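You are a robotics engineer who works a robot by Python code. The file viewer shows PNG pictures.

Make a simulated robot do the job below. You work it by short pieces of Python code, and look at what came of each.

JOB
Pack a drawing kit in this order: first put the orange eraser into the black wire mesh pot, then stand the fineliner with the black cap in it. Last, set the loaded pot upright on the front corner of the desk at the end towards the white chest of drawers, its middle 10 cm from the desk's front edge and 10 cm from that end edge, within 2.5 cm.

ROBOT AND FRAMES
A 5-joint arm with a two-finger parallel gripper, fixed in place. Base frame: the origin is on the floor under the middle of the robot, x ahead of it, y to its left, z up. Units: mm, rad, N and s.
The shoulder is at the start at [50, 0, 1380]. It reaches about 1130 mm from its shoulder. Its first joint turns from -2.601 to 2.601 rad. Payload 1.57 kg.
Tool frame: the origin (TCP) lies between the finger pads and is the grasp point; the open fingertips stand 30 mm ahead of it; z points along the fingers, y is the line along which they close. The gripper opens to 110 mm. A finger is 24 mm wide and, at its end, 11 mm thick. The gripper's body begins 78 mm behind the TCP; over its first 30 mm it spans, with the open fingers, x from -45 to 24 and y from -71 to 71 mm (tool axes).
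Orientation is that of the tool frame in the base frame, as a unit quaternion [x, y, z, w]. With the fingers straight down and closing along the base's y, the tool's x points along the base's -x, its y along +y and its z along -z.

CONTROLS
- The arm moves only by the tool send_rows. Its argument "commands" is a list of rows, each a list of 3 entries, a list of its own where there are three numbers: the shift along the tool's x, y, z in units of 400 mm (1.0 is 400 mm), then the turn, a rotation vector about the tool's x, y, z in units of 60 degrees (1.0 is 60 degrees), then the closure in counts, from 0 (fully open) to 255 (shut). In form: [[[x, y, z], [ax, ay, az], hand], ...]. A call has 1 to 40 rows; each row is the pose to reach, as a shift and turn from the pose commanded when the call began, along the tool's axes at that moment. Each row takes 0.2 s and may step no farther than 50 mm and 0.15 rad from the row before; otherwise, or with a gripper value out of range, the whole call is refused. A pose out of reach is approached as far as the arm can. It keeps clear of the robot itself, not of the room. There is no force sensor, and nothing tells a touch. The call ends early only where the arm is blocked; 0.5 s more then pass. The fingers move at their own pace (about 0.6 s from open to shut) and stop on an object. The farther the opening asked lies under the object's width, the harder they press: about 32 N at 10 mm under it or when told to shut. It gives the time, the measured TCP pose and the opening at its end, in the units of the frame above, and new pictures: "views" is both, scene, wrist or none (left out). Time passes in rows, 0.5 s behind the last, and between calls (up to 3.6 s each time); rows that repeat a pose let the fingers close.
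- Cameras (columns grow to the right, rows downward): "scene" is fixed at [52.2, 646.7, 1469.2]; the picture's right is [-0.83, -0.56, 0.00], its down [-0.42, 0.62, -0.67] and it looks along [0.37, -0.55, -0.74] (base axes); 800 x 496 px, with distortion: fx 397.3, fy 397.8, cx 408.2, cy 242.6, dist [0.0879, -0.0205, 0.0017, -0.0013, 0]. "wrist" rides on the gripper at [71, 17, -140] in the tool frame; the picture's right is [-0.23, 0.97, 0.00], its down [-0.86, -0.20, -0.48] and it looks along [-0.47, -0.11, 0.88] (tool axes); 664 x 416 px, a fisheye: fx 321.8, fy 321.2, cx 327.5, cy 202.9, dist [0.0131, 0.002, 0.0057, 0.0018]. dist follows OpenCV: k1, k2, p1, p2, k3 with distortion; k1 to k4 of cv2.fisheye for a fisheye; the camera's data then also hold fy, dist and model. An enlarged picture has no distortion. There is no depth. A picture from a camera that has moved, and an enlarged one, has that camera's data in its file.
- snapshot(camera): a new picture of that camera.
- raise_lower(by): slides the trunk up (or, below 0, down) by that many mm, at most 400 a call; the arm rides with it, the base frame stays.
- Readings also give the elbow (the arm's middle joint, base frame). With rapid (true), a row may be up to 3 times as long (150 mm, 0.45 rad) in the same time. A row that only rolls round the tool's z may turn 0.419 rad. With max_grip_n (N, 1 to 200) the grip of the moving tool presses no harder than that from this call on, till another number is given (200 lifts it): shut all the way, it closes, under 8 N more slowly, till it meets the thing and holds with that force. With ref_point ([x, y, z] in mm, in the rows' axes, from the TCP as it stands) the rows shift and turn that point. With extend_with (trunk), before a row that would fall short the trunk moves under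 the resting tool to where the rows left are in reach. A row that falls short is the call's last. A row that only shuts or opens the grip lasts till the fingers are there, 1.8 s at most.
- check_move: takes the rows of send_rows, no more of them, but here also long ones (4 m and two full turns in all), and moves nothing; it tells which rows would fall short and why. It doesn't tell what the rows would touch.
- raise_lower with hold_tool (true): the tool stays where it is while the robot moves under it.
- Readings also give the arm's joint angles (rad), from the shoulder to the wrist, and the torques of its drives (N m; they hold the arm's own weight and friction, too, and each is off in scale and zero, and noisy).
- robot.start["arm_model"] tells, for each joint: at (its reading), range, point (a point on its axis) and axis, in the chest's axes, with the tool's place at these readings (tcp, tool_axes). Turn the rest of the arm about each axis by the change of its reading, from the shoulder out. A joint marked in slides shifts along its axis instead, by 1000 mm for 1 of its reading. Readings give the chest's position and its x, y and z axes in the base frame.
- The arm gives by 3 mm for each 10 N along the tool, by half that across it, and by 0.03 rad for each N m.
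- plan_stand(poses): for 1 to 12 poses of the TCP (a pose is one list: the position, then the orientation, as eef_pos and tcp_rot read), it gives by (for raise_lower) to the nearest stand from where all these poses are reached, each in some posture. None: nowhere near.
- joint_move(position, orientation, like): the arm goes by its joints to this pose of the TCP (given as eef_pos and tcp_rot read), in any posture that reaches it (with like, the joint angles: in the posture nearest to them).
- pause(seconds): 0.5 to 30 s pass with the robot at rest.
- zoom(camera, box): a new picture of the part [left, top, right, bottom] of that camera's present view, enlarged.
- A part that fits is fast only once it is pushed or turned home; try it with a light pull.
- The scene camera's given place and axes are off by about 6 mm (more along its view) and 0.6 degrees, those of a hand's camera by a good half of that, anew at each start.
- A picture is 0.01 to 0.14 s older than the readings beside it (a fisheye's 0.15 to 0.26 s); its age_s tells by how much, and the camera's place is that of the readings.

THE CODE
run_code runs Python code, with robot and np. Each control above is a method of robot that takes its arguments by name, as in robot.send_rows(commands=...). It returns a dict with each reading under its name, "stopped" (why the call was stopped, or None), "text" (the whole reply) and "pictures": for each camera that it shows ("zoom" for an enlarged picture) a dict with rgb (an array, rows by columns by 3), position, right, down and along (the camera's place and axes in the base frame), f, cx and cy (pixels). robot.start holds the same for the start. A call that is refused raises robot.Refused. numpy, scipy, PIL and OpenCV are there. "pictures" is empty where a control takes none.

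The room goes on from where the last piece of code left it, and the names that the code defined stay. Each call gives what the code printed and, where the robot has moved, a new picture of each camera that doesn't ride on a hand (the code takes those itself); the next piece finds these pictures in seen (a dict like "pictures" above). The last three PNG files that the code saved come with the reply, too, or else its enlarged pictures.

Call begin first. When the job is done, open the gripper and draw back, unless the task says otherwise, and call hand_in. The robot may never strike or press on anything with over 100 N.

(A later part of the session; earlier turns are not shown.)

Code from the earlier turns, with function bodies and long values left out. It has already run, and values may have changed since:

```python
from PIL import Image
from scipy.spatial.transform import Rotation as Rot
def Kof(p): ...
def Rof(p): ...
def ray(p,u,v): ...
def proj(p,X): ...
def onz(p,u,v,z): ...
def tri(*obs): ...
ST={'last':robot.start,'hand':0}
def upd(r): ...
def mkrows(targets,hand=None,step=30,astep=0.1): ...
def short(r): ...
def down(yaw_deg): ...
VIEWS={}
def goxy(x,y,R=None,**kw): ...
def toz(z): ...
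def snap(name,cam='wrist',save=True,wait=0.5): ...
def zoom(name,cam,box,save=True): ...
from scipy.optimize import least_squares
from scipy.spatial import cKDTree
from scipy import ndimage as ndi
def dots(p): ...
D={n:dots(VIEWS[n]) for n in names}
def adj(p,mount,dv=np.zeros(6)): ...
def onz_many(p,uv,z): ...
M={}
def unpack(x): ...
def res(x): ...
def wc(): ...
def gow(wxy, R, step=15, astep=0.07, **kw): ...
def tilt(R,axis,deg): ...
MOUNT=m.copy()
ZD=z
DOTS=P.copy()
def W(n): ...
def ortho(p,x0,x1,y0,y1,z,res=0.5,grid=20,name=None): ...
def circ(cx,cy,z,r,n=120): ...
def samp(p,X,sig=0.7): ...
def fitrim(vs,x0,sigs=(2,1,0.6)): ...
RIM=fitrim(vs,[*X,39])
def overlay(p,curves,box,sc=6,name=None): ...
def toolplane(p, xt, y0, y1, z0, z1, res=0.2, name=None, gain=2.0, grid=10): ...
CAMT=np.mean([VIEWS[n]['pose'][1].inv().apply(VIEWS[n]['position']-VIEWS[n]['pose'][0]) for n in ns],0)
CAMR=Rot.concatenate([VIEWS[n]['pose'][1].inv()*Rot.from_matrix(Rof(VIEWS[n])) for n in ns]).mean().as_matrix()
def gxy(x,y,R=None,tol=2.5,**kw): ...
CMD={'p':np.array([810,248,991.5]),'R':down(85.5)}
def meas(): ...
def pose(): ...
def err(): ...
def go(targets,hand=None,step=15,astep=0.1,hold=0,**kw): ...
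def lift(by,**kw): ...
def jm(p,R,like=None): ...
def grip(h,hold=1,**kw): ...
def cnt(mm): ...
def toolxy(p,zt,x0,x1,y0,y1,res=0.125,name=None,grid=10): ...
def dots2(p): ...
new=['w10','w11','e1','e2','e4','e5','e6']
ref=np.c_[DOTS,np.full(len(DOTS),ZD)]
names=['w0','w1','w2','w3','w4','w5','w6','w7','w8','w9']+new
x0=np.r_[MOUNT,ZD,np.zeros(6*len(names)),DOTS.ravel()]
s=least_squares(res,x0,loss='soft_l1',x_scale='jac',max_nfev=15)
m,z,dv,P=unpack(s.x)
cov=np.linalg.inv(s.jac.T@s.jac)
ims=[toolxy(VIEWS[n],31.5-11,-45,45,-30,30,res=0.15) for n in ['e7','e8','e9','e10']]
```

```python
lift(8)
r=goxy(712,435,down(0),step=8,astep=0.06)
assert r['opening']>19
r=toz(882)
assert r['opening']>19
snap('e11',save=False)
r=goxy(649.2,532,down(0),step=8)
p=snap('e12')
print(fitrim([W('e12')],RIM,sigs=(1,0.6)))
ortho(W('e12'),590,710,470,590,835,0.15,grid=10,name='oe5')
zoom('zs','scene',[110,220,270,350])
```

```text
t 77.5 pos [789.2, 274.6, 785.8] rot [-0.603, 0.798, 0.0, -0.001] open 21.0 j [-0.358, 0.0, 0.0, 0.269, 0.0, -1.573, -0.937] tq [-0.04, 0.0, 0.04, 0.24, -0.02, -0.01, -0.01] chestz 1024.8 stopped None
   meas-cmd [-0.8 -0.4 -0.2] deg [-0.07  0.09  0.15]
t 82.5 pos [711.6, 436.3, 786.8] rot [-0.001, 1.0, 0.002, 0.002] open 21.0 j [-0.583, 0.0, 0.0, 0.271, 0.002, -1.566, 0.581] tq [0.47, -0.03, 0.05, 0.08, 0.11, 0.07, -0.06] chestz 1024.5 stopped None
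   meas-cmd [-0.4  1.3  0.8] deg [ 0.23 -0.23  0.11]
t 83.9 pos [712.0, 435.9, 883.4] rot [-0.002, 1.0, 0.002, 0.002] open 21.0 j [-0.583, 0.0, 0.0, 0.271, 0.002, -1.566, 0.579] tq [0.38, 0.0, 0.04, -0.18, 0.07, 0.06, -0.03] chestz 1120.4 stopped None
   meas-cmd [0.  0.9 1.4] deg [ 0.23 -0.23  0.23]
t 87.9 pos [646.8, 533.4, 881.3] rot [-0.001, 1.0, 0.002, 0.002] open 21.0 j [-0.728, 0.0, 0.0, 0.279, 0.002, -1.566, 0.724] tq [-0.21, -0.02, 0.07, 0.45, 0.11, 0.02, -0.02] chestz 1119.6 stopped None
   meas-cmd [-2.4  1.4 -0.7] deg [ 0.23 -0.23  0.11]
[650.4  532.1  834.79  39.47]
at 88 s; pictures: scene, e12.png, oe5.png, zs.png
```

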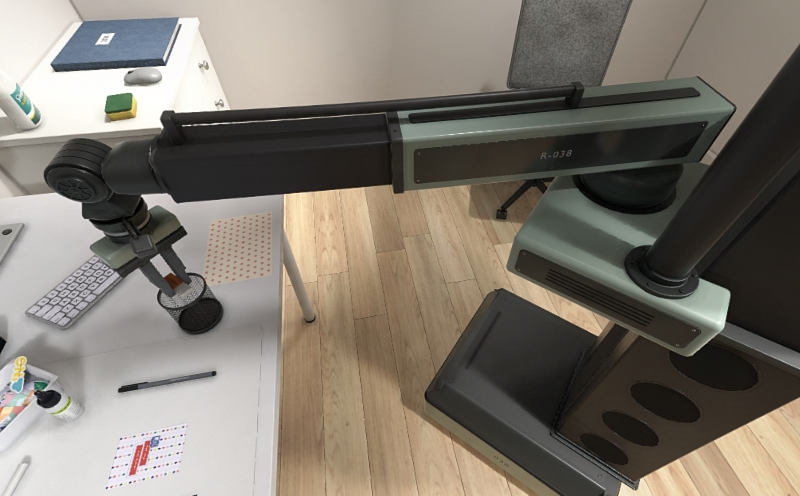

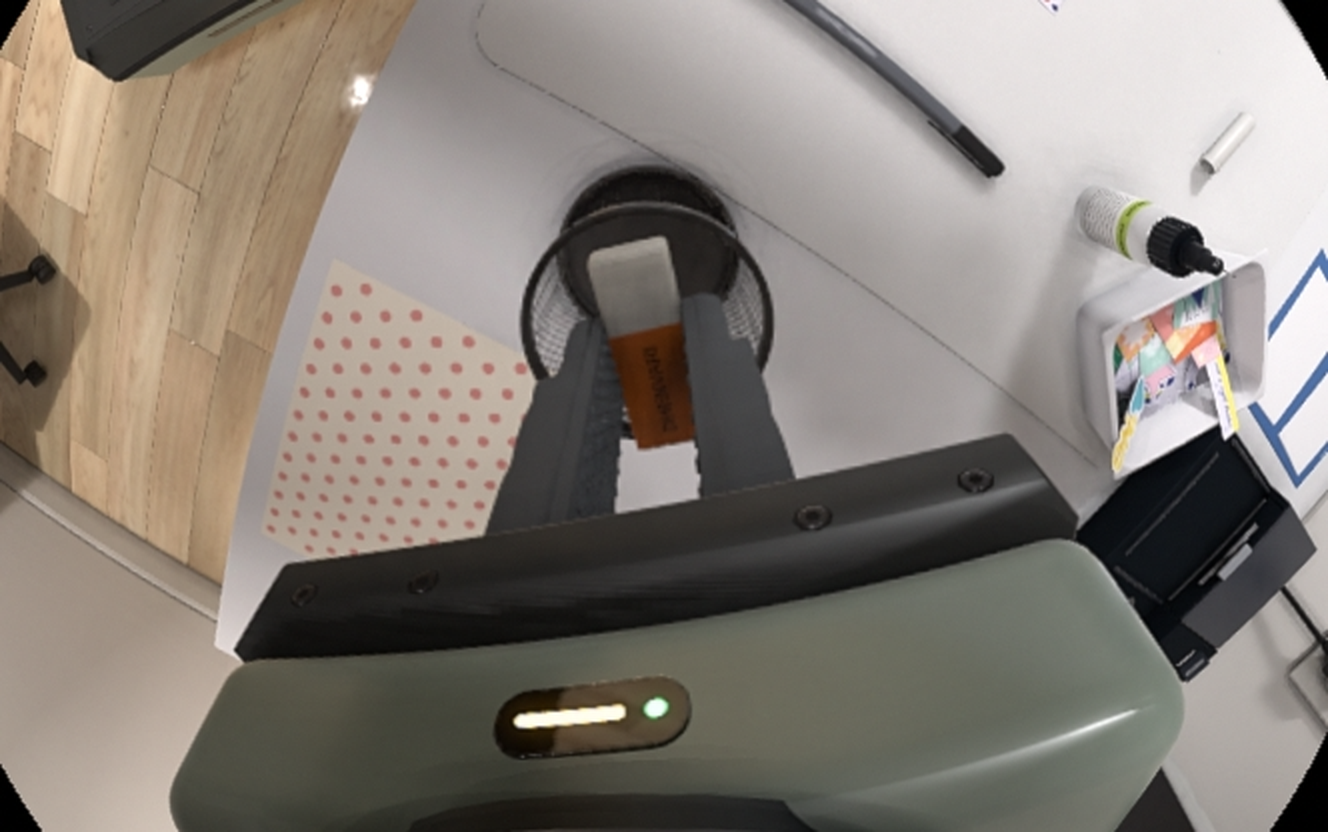

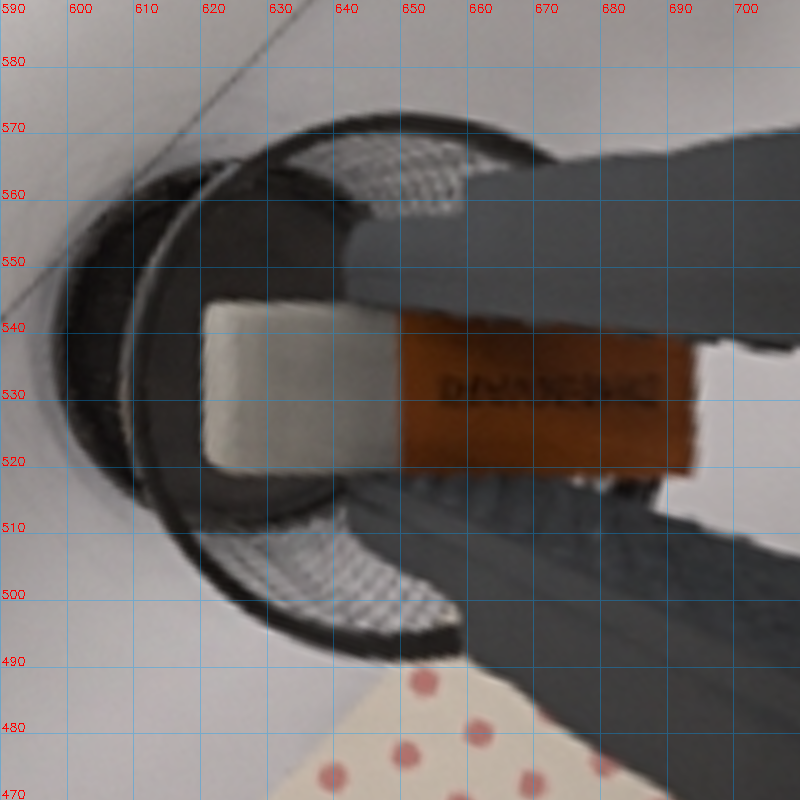

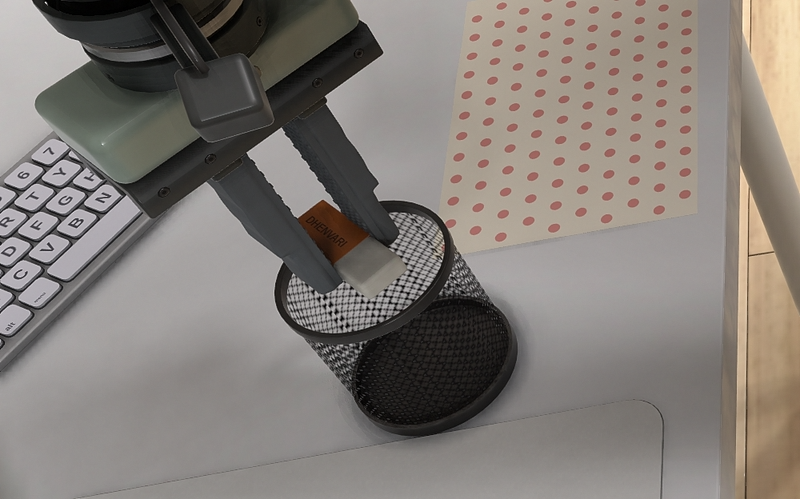

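```python
def implied(n):
    p=VIEWS[n]; R=Rot.from_matrix(Rof(p)@CAMR.T); return np.array(p['position'])-R.apply(CAMT),R
t,R=implied('e12'); print(t,t+R.apply([0,0,30]))
d=np.array([650.4,532.1])-(t+R.apply([0,0,30]))[:2]; print(d)
goxy(CMD['p'][0]+d[0],CMD['p'][1]+d[1])
toz(858)
p=snap('e13'); t,R=implied('e13'); print(t,t+R.apply([0,0,30]))
ortho(W('e13'),590,710,470,590,836,0.15,grid=10,name='oe5')
zoom('zs','scene',[130,240,250,340])
```

```text
[648.26 533.32 881.38] [648.36 533.49 851.38]
[ 2.04 -1.39]
t 88.8 pos [650.6, 529.8, 881.5] rot [-0.002, 1.0, 0.003, 0.001] open 21.0 j [-0.723, 0.0, 0.0, 0.281, 0.002, -1.566, 0.721] tq [-0.09, -0.02, 0.01, 0.19, 0.06, -0.05, -0.03] chestz 1119.6 stopped None
   meas-cmd [-0.64 -0.81 -0.5 ] deg [ 0.34 -0.11  0.23]
t 89.8 pos [651.1, 529.8, 857.8] rot [-0.002, 1.0, 0.002, 0.002] open 21.0 j [-0.724, 0.0, 0.0, 0.281, 0.002, -1.566, 0.721] tq [0.34, 0.0, 0.03, -0.32, 0.02, 0.03, -0.01] chestz 1096.2 stopped None
   meas-cmd [-0.14 -0.81 -0.2 ] deg [ 0.23 -0.23  0.23]
[652.08 531.42 856.77] [652.17 531.56 826.77]
at 90 s; pictures: scene, e13.png, oe5.png, zs.png
```

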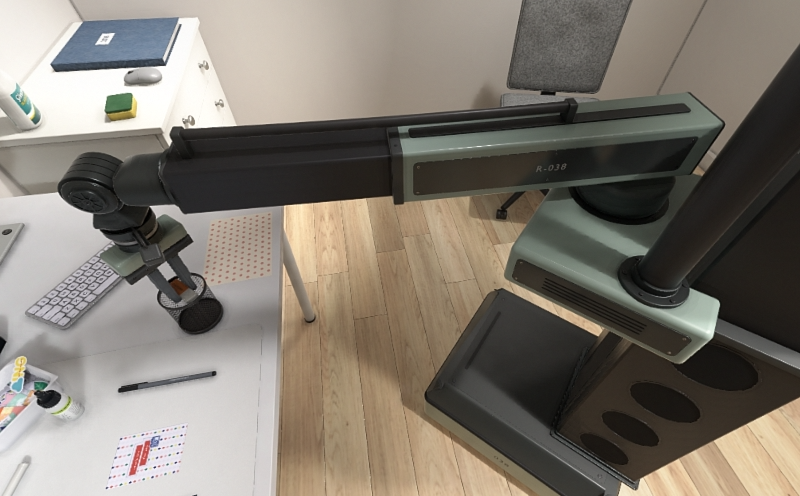

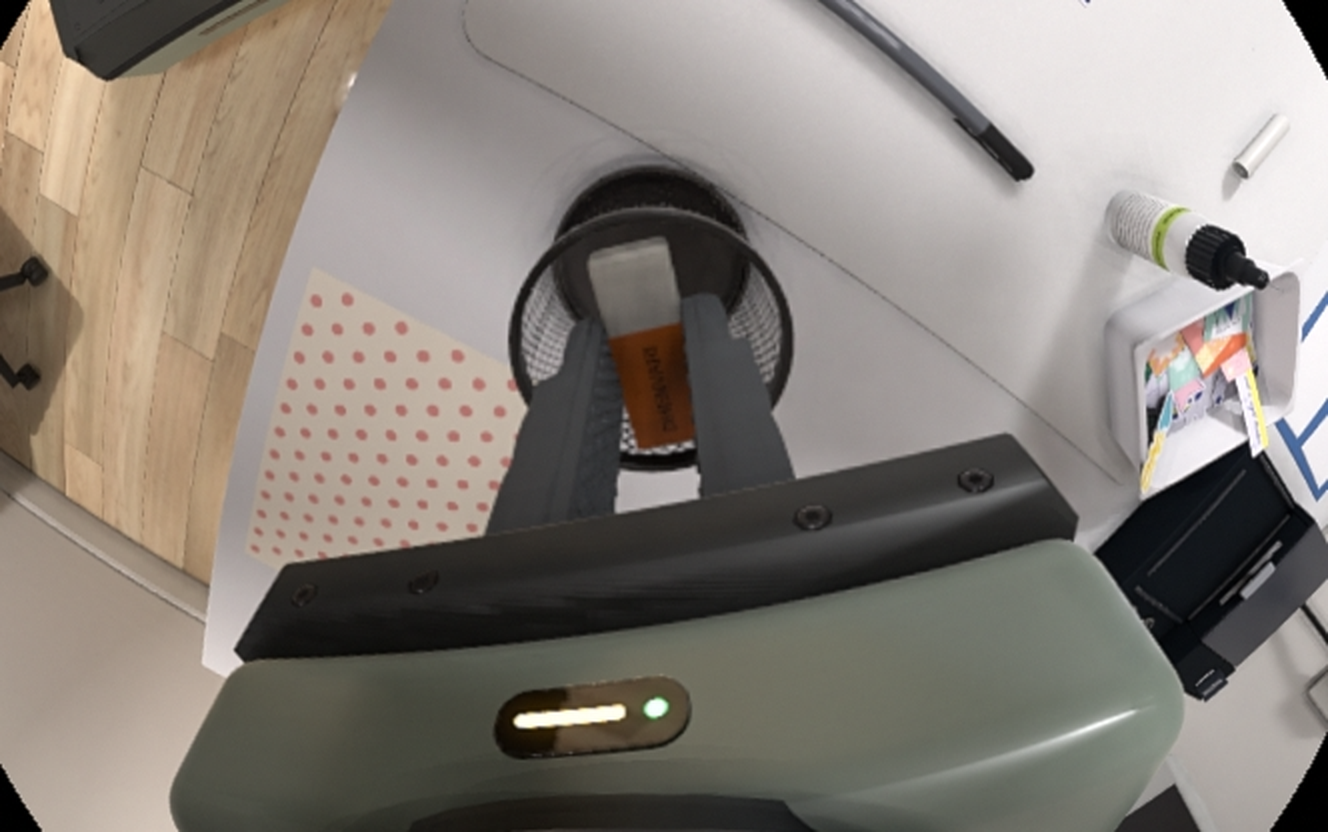

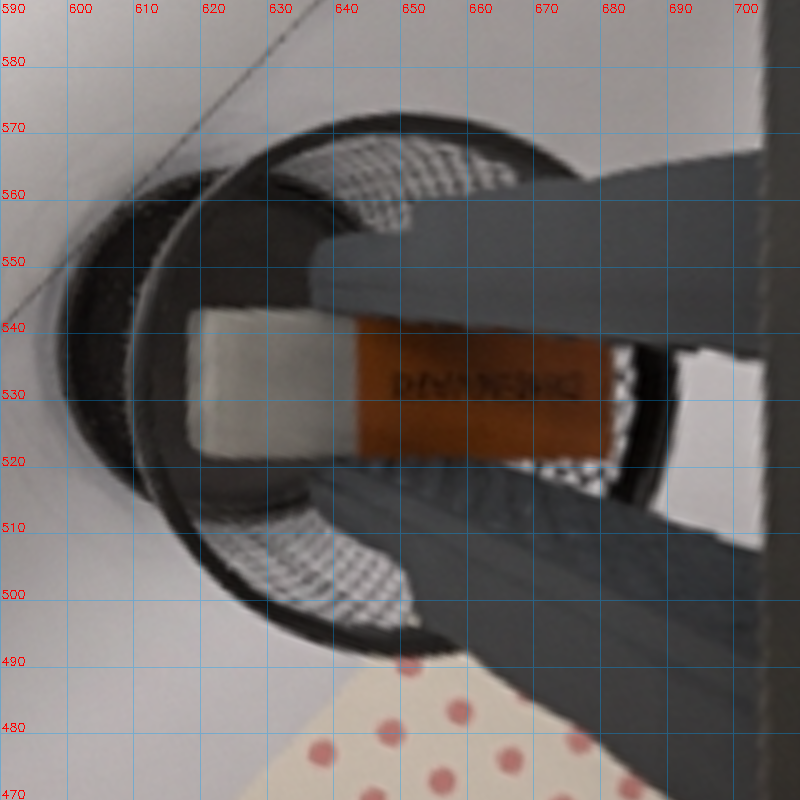

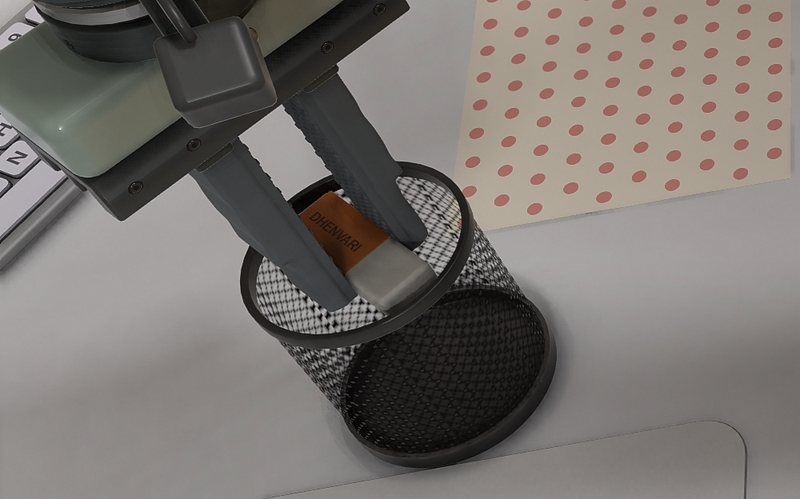

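```python
toz(815); toz(785); toz(778); toz(775.5)
p=snap('e14')
zoom('zs','scene',[130,240,250,340])
```

```text
t 91.4 pos [650.3, 530.8, 814.0] rot [-0.002, 1.0, 0.002, 0.002] open 21.0 j [-0.724, 0.0, 0.0, 0.279, 0.002, -1.566, 0.721] tq [0.47, -0.03, 0.07, -0.57, 0.02, -0.08, -0.02] chestz 1053.1 stopped None
   meas-cmd [-0.94  0.19 -1.  ] deg [ 0.23 -0.23  0.23]
t 92.4 pos [650.6, 531.1, 786.0] rot [-0.002, 1.0, 0.002, 0.002] open 21.0 j [-0.724, 0.0, 0.0, 0.281, 0.002, -1.566, 0.721] tq [0.41, -0.01, 0.02, -0.38, 0.01, 0.01, 0.0] chestz 1022.2 stopped None
   meas-cmd [-0.64  0.49  1.  ] deg [ 0.23 -0.23  0.23]
t 93.1 pos [649.7, 531.3, 777.1] rot [-0.002, 1.0, 0.002, 0.002] open 21.0 j [-0.724, 0.0, 0.0, 0.281, 0.002, -1.566, 0.721] tq [0.44, -0.01, 0.04, -0.36, 0.02, -0.01, -0.03] chestz 1016.0 stopped None
   meas-cmd [-1.54  0.69 -0.9 ] deg [ 0.23 -0.23  0.23]
t 93.7 pos [652.0, 530.8, 774.3] rot [-0.002, 1.0, 0.002, 0.002] open 21.0 j [-0.724, 0.0, 0.0, 0.281, 0.002, -1.566, 0.721] tq [-0.11, 0.04, 0.04, 0.25, 0.0, -0.06, -0.01] chestz 1013.9 stopped None
   meas-cmd [ 0.76  0.19 -1.2 ] deg [ 0.23 -0.23  0.23]
at 94 s; pictures: scene, e14.png, zs.png
```

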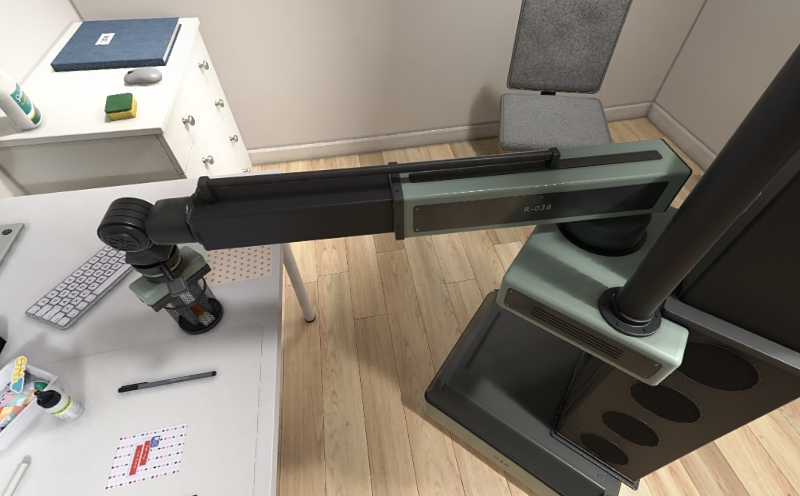

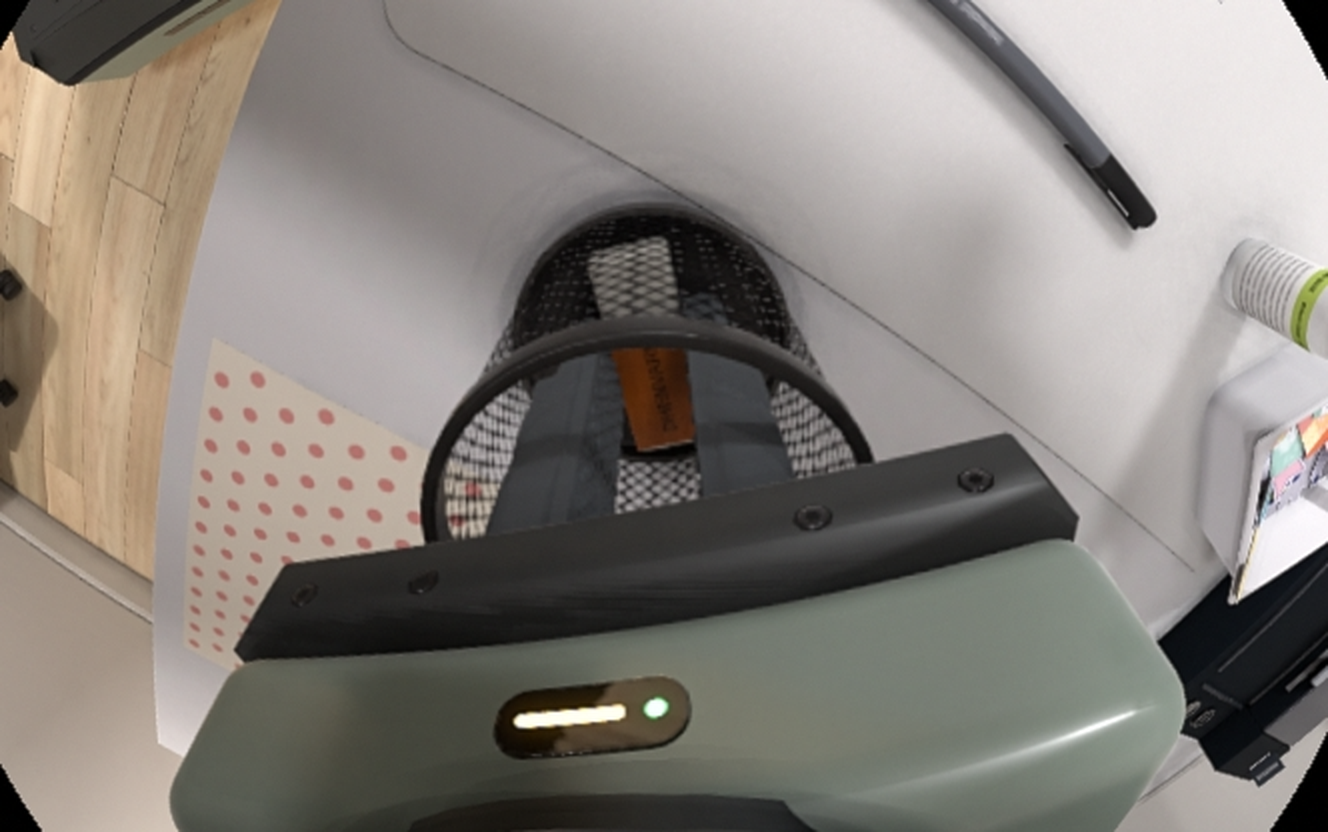

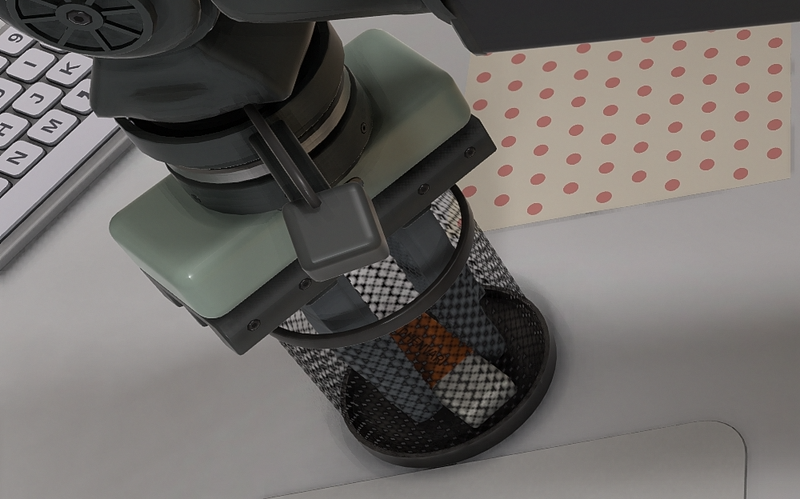

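```python
toz(773.3)
grip(cnt(29),hold=3)
snap('e15',save=False)
toz(800); toz(900)
p=snap('e16')
zoom('zs','scene',[130,240,250,340])
```

```text
t 94.7 pos [651.2, 530.6, 774.4] rot [-0.001, 1.0, 0.003, 0.001] open 21.0 j [-0.723, 0.0, 0.0, 0.281, 0.003, -1.567, 0.721] tq [-0.05, 0.01, 0.0, -1.56, -0.01, -0.33, -0.02] chestz 1011.4 stopped None
   meas-cmd [-0.04 -0.01  1.1 ] deg [ 0.34 -0.11  0.11]
t 96.0 pos [650.4, 530.5, 774.7] rot [0.0, 1.0, 0.0, 0.001] open 29.0 j [-0.724, 0.0, 0.0, 0.281, -0.002, -1.569, 0.723] tq [-1.83, -0.03, 0.0, -1.63, 0.59, -0.18, 0.0] chestz 1011.3 stopped None
   meas-cmd [-0.84 -0.11  1.4 ] deg [ 0.   -0.11  0.  ]
t 97.4 pos [651.3, 531.7, 800.5] rot [0.0, 1.0, 0.001, 0.001] open 28.8 j [-0.724, 0.0, 0.0, 0.281, 0.0, -1.569, 0.723] tq [0.19, 0.01, 0.02, -0.12, 0.05, 0.03, -0.01] chestz 1039.5 stopped None
   meas-cmd [0.06 1.09 0.5 ] deg [ 0.11 -0.11  0.  ]
t 99.0 pos [650.4, 531.5, 900.2] rot [0.0, 1.0, 0.001, 0.001] open 28.8 j [-0.724, 0.0, 0.0, 0.281, 0.0, -1.569, 0.723] tq [0.01, 0.01, 0.03, -0.19, 0.02, -0.01, -0.01] chestz 1138.6 stopped None
   meas-cmd [-0.84  0.89  0.2 ] deg [ 0.11 -0.11  0.  ]
at 100 s; pictures: scene, e16.png, zs.png
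```

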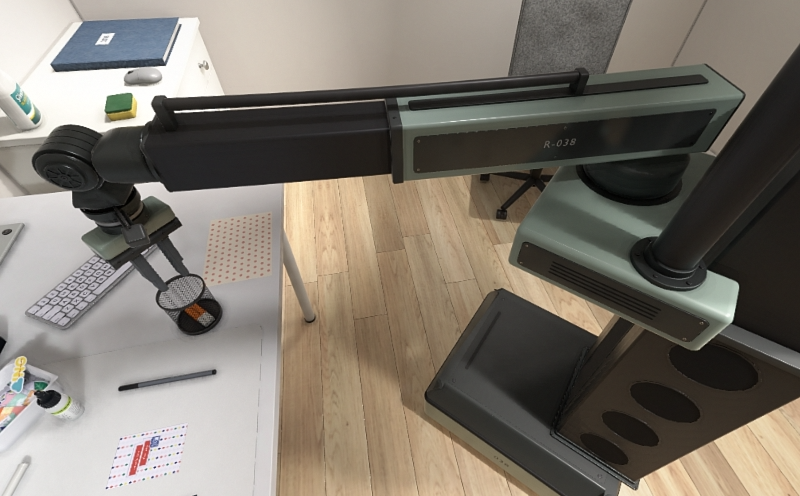

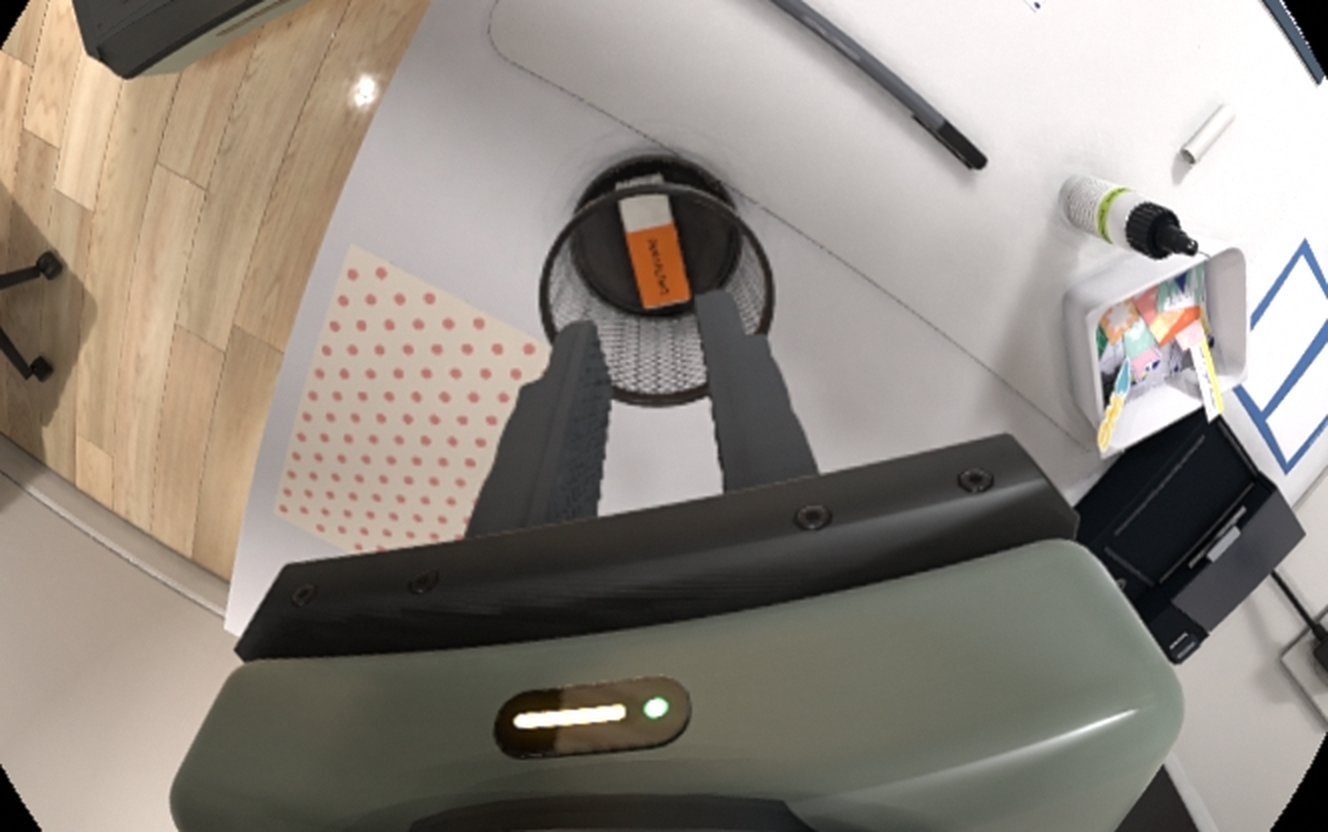

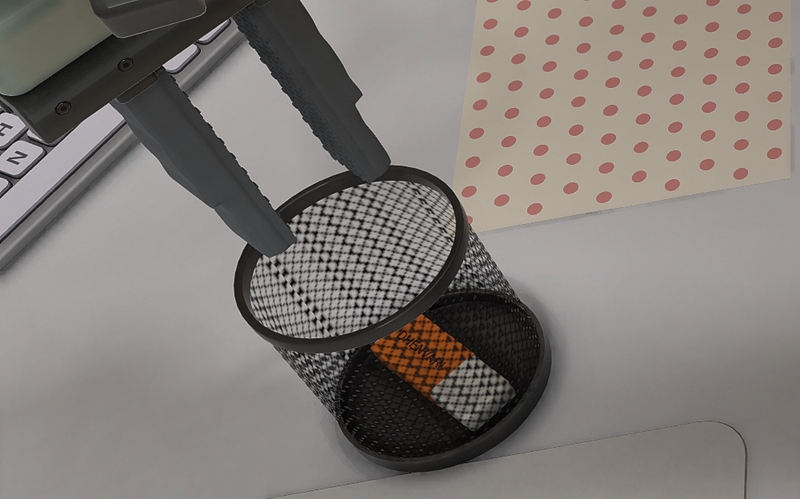

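```python
RIM2=fitrim([W('e16')],[650,533,835,39.4],sigs=(1,0.6)); print(RIM2)
goxy(590,650,down(43.3),hand=cnt(40))
snap('p1',save=False)
goxy(546.3,615.1,down(43.3))
toz(850)
snap('p2')
ortho(W('p2'),510,660,580,720,ZD+4.5,0.15,grid=10,name='op2')
ortho(W('p1'),510,660,580,720,ZD+4.5,0.15,grid=10,name='op1')
```

```text
[651.03 534.08 834.26  39.17]
t 101.7 pos [589.5, 651.2, 900.4] rot [-0.367, 0.93, -0.002, -0.001] open 39.7 j [-0.881, 0.0, 0.0, 0.326, -0.003, -1.574, 0.126] tq [0.63, 0.01, 0.05, -0.5, 0.09, 0.04, 0.0] chestz 1138.6 stopped None
   meas-cmd [-0.5  1.2  0.4] deg [-0.26  0.02 -0.23]
t 103.5 pos [548.1, 615.0, 899.7] rot [-0.367, 0.93, -0.001, 0.0] open 39.7 j [-0.892, 0.0, 0.0, 0.271, -0.002, -1.573, 0.14] tq [0.03, -0.01, 0.02, -0.48, 0.03, -0.09, -0.01] chestz 1138.6 stopped None
   meas-cmd [ 1.8 -0.1 -0.3] deg [-0.11 -0.04 -0.23]
t 104.6 pos [545.8, 615.9, 850.3] rot [-0.367, 0.93, -0.001, 0.0] open 39.7 j [-0.894, 0.0, 0.0, 0.272, -0.002, -1.573, 0.14] tq [-0.25, 0.0, 0.02, -0.28, -0.01, -0.02, -0.01] chestz 1087.3 stopped None
   meas-cmd [-0.5  0.8  0.3] deg [-0.11 -0.04 -0.23]
at 105 s; pictures: scene, p2.png, op2.png, op1.png
```

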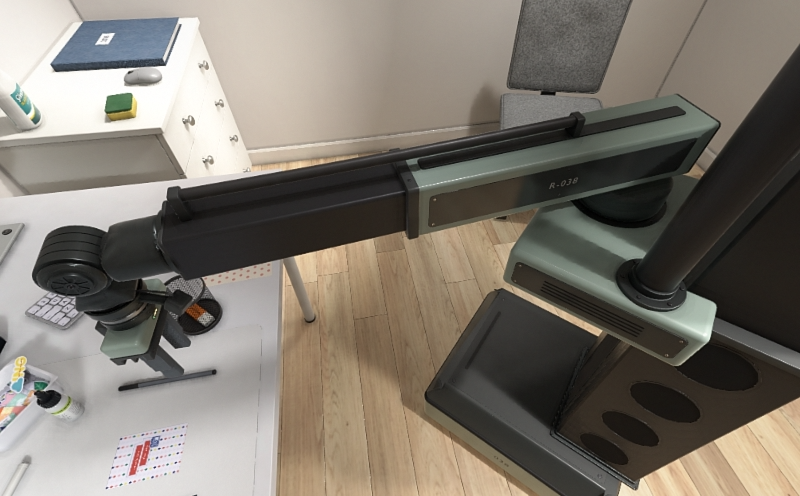

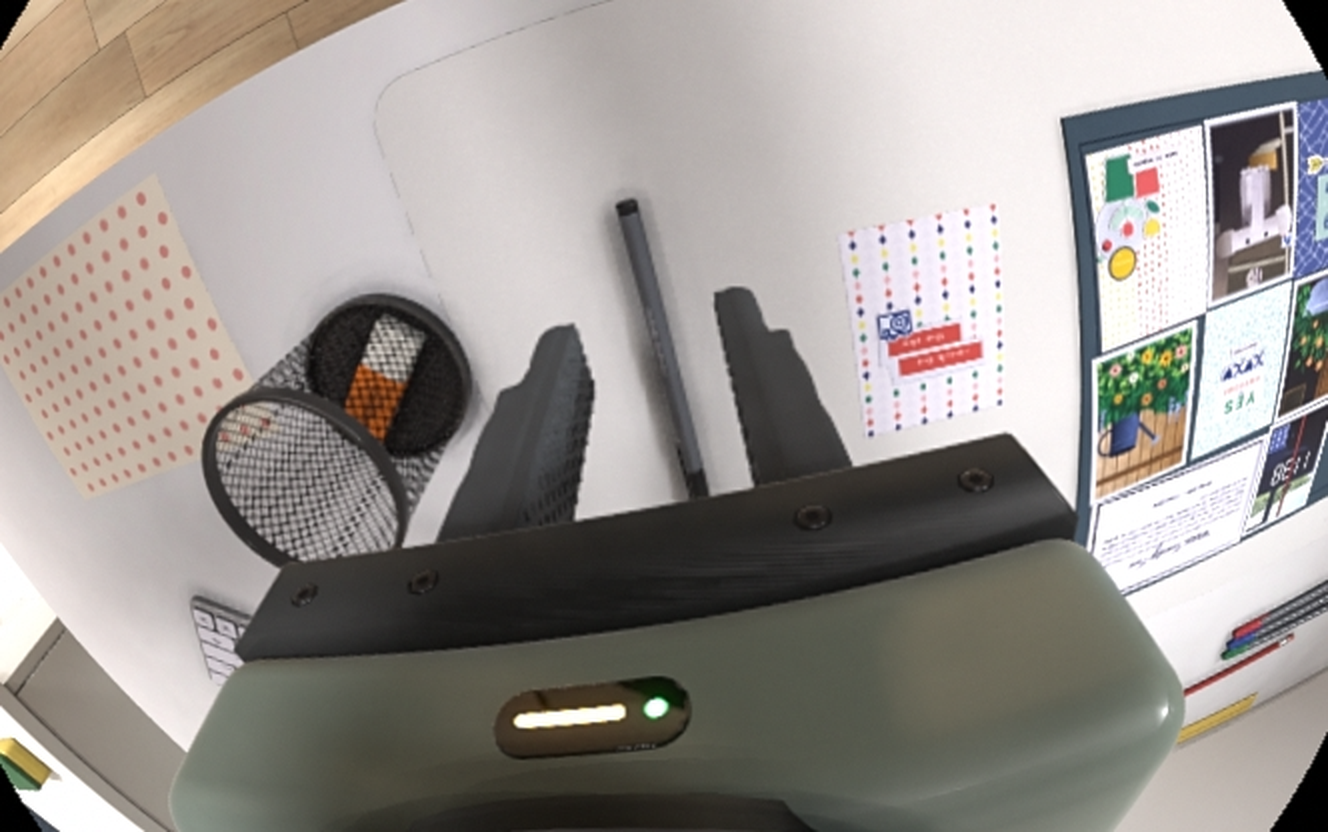

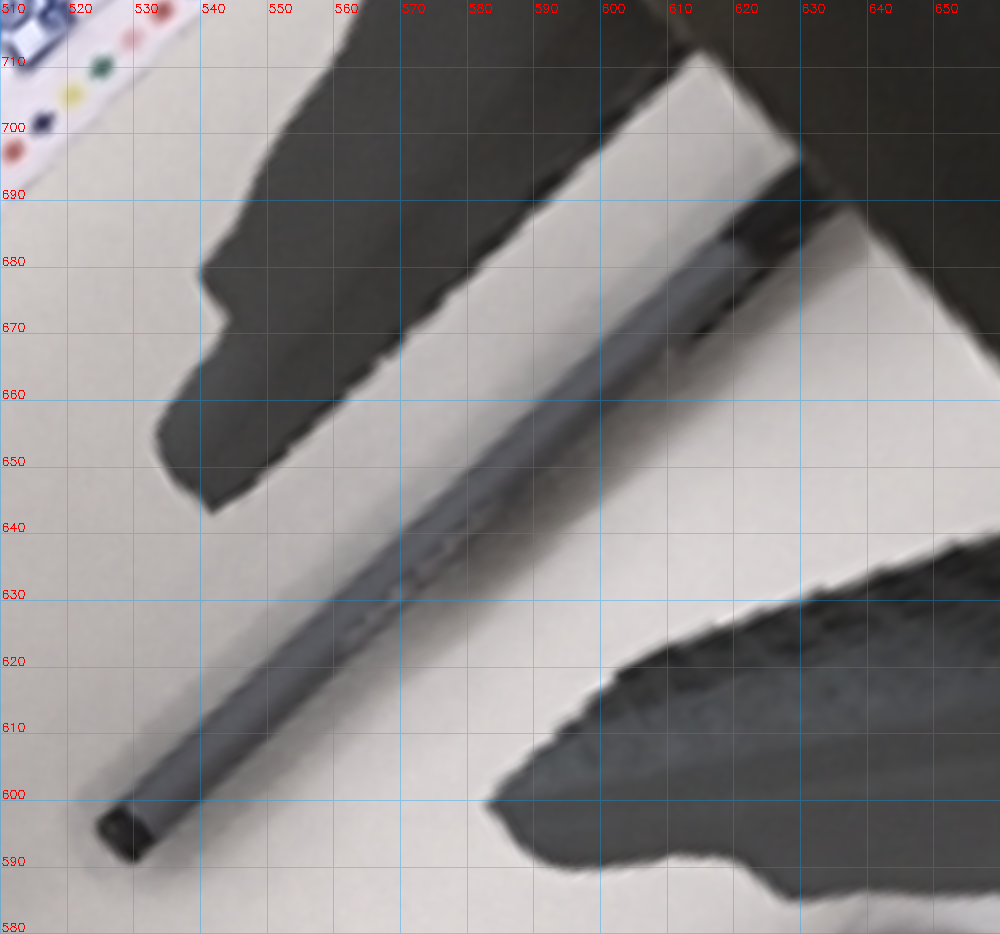

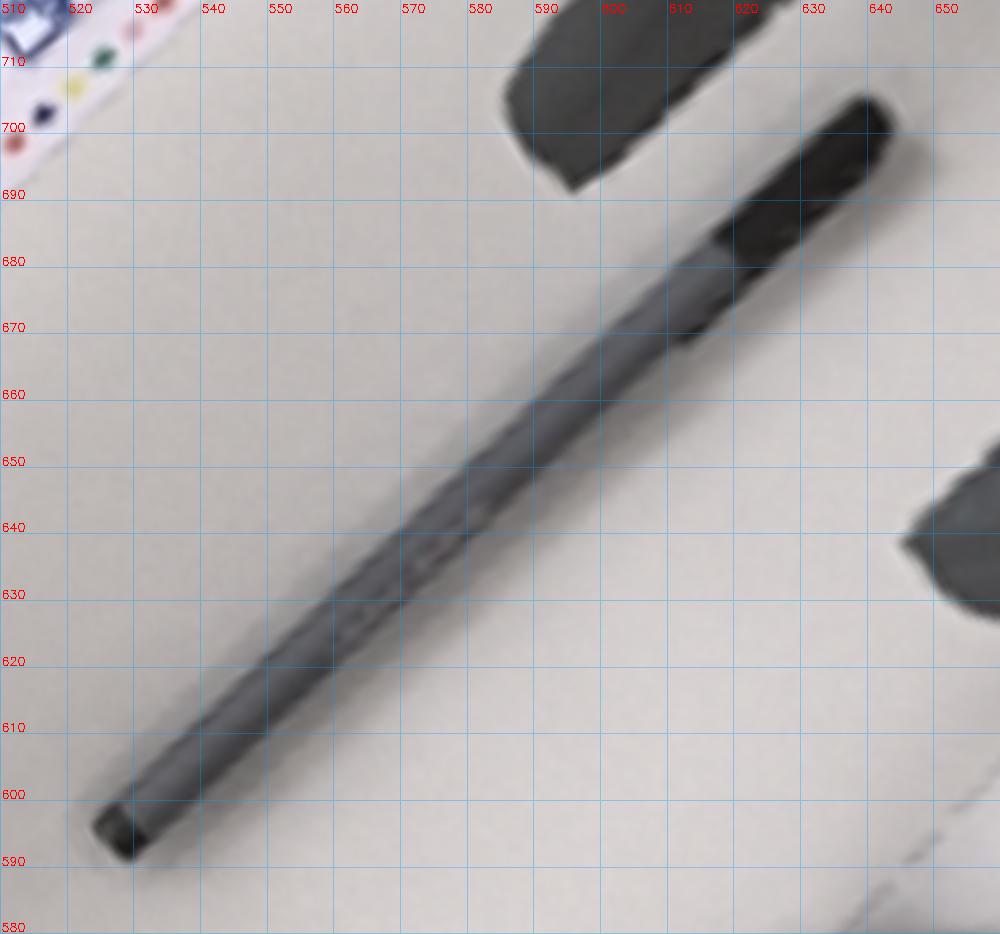

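```python
goxy(555.0,620.4,down(43.7),hand=cnt(26))
toz(800); toz(777); toz(774); toz(772.5)
snap('p3',save=False)
toolxy(VIEWS['p3'],772.5-744.5,-90,60,-30,30,res=0.15,name='tp')
zoom('zs','scene',[110,330,243,413])
```

```text
t 105.9 pos [555.6, 621.6, 849.4] rot [-0.371, 0.929, -0.001, -0.001] open 25.8 j [-0.888, 0.0, 0.0, 0.283, -0.002, -1.574, 0.127] tq [-0.28, 0.02, 0.06, -0.2, -0.03, 0.06, 0.01] chestz 1087.3 stopped None
   meas-cmd [ 0.6  1.2 -0.6] deg [-0.15  0.06 -0.16]
t 107.1 pos [554.6, 623.4, 799.7] rot [-0.371, 0.929, -0.001, 0.0] open 25.8 j [-0.888, 0.0, 0.0, 0.283, -0.002, -1.573, 0.127] tq [-0.25, -0.02, 0.04, 0.19, 0.0, -0.02, 0.0] chestz 1037.1 stopped None
   meas-cmd [-0.4  3.  -0.3] deg [-0.11 -0.04 -0.16]
t 107.9 pos [555.5, 621.3, 776.1] rot [-0.371, 0.929, -0.001, 0.0] open 25.8 j [-0.888, 0.0, 0.0, 0.283, -0.002, -1.573, 0.127] tq [-0.42, 0.03, 0.04, 0.32, -0.07, -0.02, 0.03] chestz 1014.4 stopped None
   meas-cmd [ 0.5  0.9 -0.9] deg [-0.11 -0.04 -0.16]
t 108.5 pos [554.9, 621.9, 773.8] rot [-0.371, 0.929, -0.001, 0.0] open 25.8 j [-0.888, 0.0, 0.0, 0.283, -0.002, -1.573, 0.127] tq [0.02, -0.02, 0.04, -0.57, 0.0, 0.0, 0.0] chestz 1011.3 stopped None
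   meas-cmd [-0.1  1.5 -0.2] deg [-0.11 -0.04 -0.16]
t 109.0 pos [555.3, 622.2, 773.8] rot [-0.371, 0.929, -0.001, 0.0] open 25.8 j [-0.888, 0.0, 0.0, 0.283, -0.002, -1.573, 0.127] tq [-0.07, -0.04, 0.03, 0.36, -0.02, -0.02, 0.0] chestz 1010.7 stopped None
   meas-cmd [0.3 1.8 1.3] deg [-0.11 -0.04 -0.16]
at 110 s; pictures: scene, tp.png, zs.png
```

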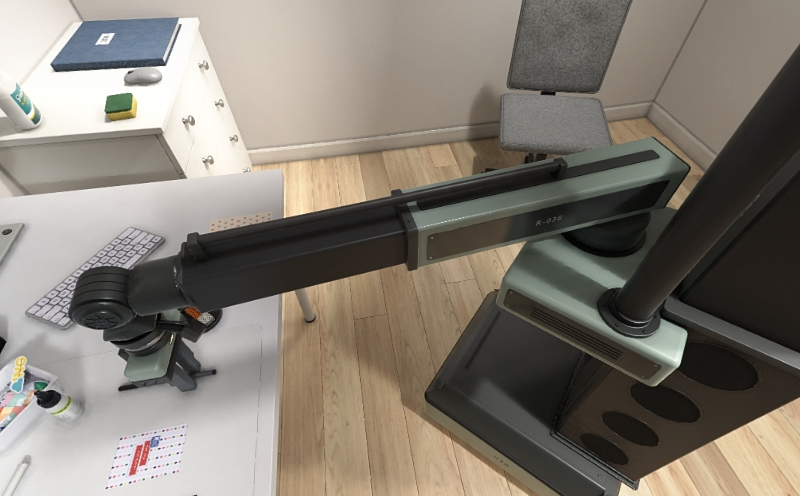

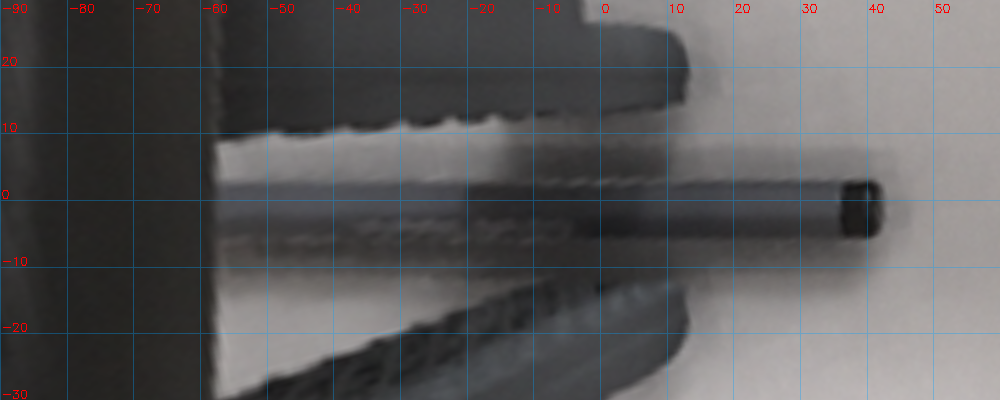

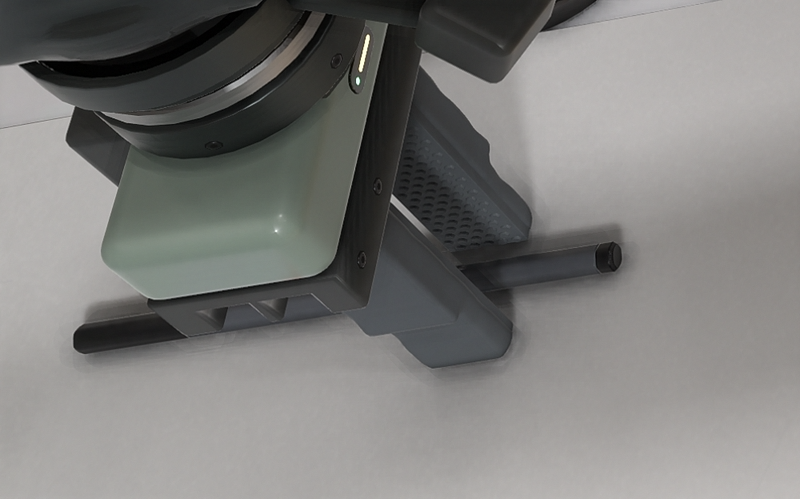

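```python
goxy(CMD['p'][0]+1.3,CMD['p'][1]-1.3)
j0=np.array(ST['last']['joint angles'])
for k in range(4):
    r=lift(-0.7); j=np.array(r['joint angles']); tq=r['joint torques']
    if abs(tq[3])>0.8 or abs(tq[4])>0.2 or abs(tq[5])>0.14 or np.abs(j-j0)[4:6].max()>0.0025: print('touch'); break
```

```text
t 110.0 pos [556.0, 620.4, 773.1] rot [-0.371, 0.929, -0.001, 0.0] open 25.8 j [-0.887, 0.0, 0.0, 0.281, -0.002, -1.573, 0.126] tq [0.23, 0.0, 0.05, 0.26, 0.05, 0.0, -0.03] chestz 1010.8 stopped None
   meas-cmd [-0.3  1.3  0.6] deg [-0.11 -0.04 -0.16]
t 110.6 pos [557.4, 619.9, 770.6] rot [-0.371, 0.929, -0.001, 0.0] open 25.8 j [-0.887, 0.0, 0.0, 0.281, -0.002, -1.573, 0.126] tq [0.0, -0.04, 0.05, 0.23, -0.01, -0.01, 0.0] chestz 1009.1 stopped None
   meas-cmd [ 1.1  0.8 -1.2] deg [-0.11 -0.04 -0.16]
t 111.1 pos [557.3, 619.9, 770.8] rot [-0.371, 0.929, -0.001, 0.0] open 25.8 j [-0.887, 0.0, 0.0, 0.281, -0.002, -1.573, 0.126] tq [0.03, -0.02, 0.02, -0.4, -0.01, -0.01, 0.01] chestz 1009.2 stopped None
   meas-cmd [ 1.   0.8 -0.3] deg [-0.11 -0.04 -0.16]
t 111.6 pos [557.3, 619.8, 770.5] rot [-0.372, 0.928, 0.0, 0.0] open 25.8 j [-0.887, 0.0, 0.0, 0.281, 0.0, -1.573, 0.126] tq [0.17, -0.01, 0.06, -1.8, 0.09, -0.22, -0.03] chestz 1008.5 stopped None
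   meas-cmd [1.  0.7 0.1] deg [ 0.    0.   -0.01]
touch
at 112 s; pictures: scene
```

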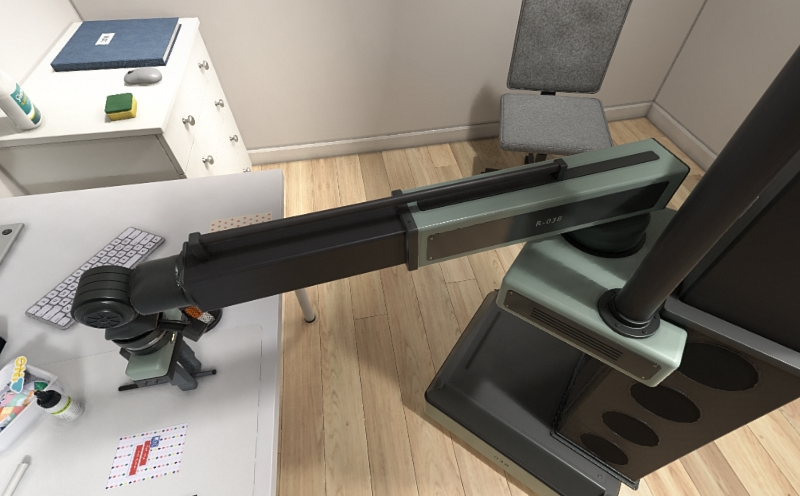

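```python
lift(0.7)
grip(255,hold=3)
snap('p4',save=False)
lift(10)
snap('p5',save=False)
goxy(560,635,down(40),step=6)
snap('p6',save=False)
ims=[toolxy(VIEWS[n],26.5,-70,60,-20,20,res=0.125) for n in ['p4','p5','p6']]
Image.fromarray(np.vstack(ims)).save('tp.png')
zoom('zs','scene',[100,330,233,413])
```

```text
t 112.2 pos [557.3, 619.8, 770.5] rot [-0.372, 0.928, 0.0, 0.0] open 25.8 j [-0.887, 0.0, 0.0, 0.281, 0.0, -1.573, 0.126] tq [-0.21, -0.04, 0.03, -0.53, -0.03, -0.09, 0.0] chestz 1009.0 stopped None
   meas-cmd [ 1.   0.7 -0.6] deg [ 0.    0.   -0.01]
t 113.5 pos [557.1, 619.5, 770.7] rot [-0.372, 0.928, 0.0, 0.0] open 6.5 j [-0.887, 0.0, 0.0, 0.281, -0.002, -1.571, 0.126] tq [-0.12, -0.01, 0.01, 0.53, 0.05, 0.0, -0.02] chestz 1009.0 stopped None
   meas-cmd [ 0.8  0.4 -0.4] deg [ 0.    0.   -0.01]
t 114.8 pos [556.3, 621.1, 782.1] rot [-0.372, 0.928, 0.0, 0.0] open 6.5 j [-0.887, 0.0, 0.0, 0.281, 0.0, -1.571, 0.126] tq [0.17, -0.01, 0.05, 0.15, 0.0, -0.01, 0.0] chestz 1019.2 stopped None
   meas-cmd [0. 2. 1.] deg [ 0.    0.   -0.01]
t 116.3 pos [560.1, 636.0, 780.0] rot [-0.342, 0.94, -0.002, -0.001] open 6.5 j [-0.895, 0.0, 0.0, 0.295, -0.002, -1.574, 0.199] tq [-0.22, 0.02, 0.04, 0.12, 0.02, 0.06, -0.04] chestz 1019.1 stopped None
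   meas-cmd [ 0.1  1.  -1.1] deg [-0.25  0.03 -0.01]
at 117 s; pictures: scene, tp.png, zs.png
```

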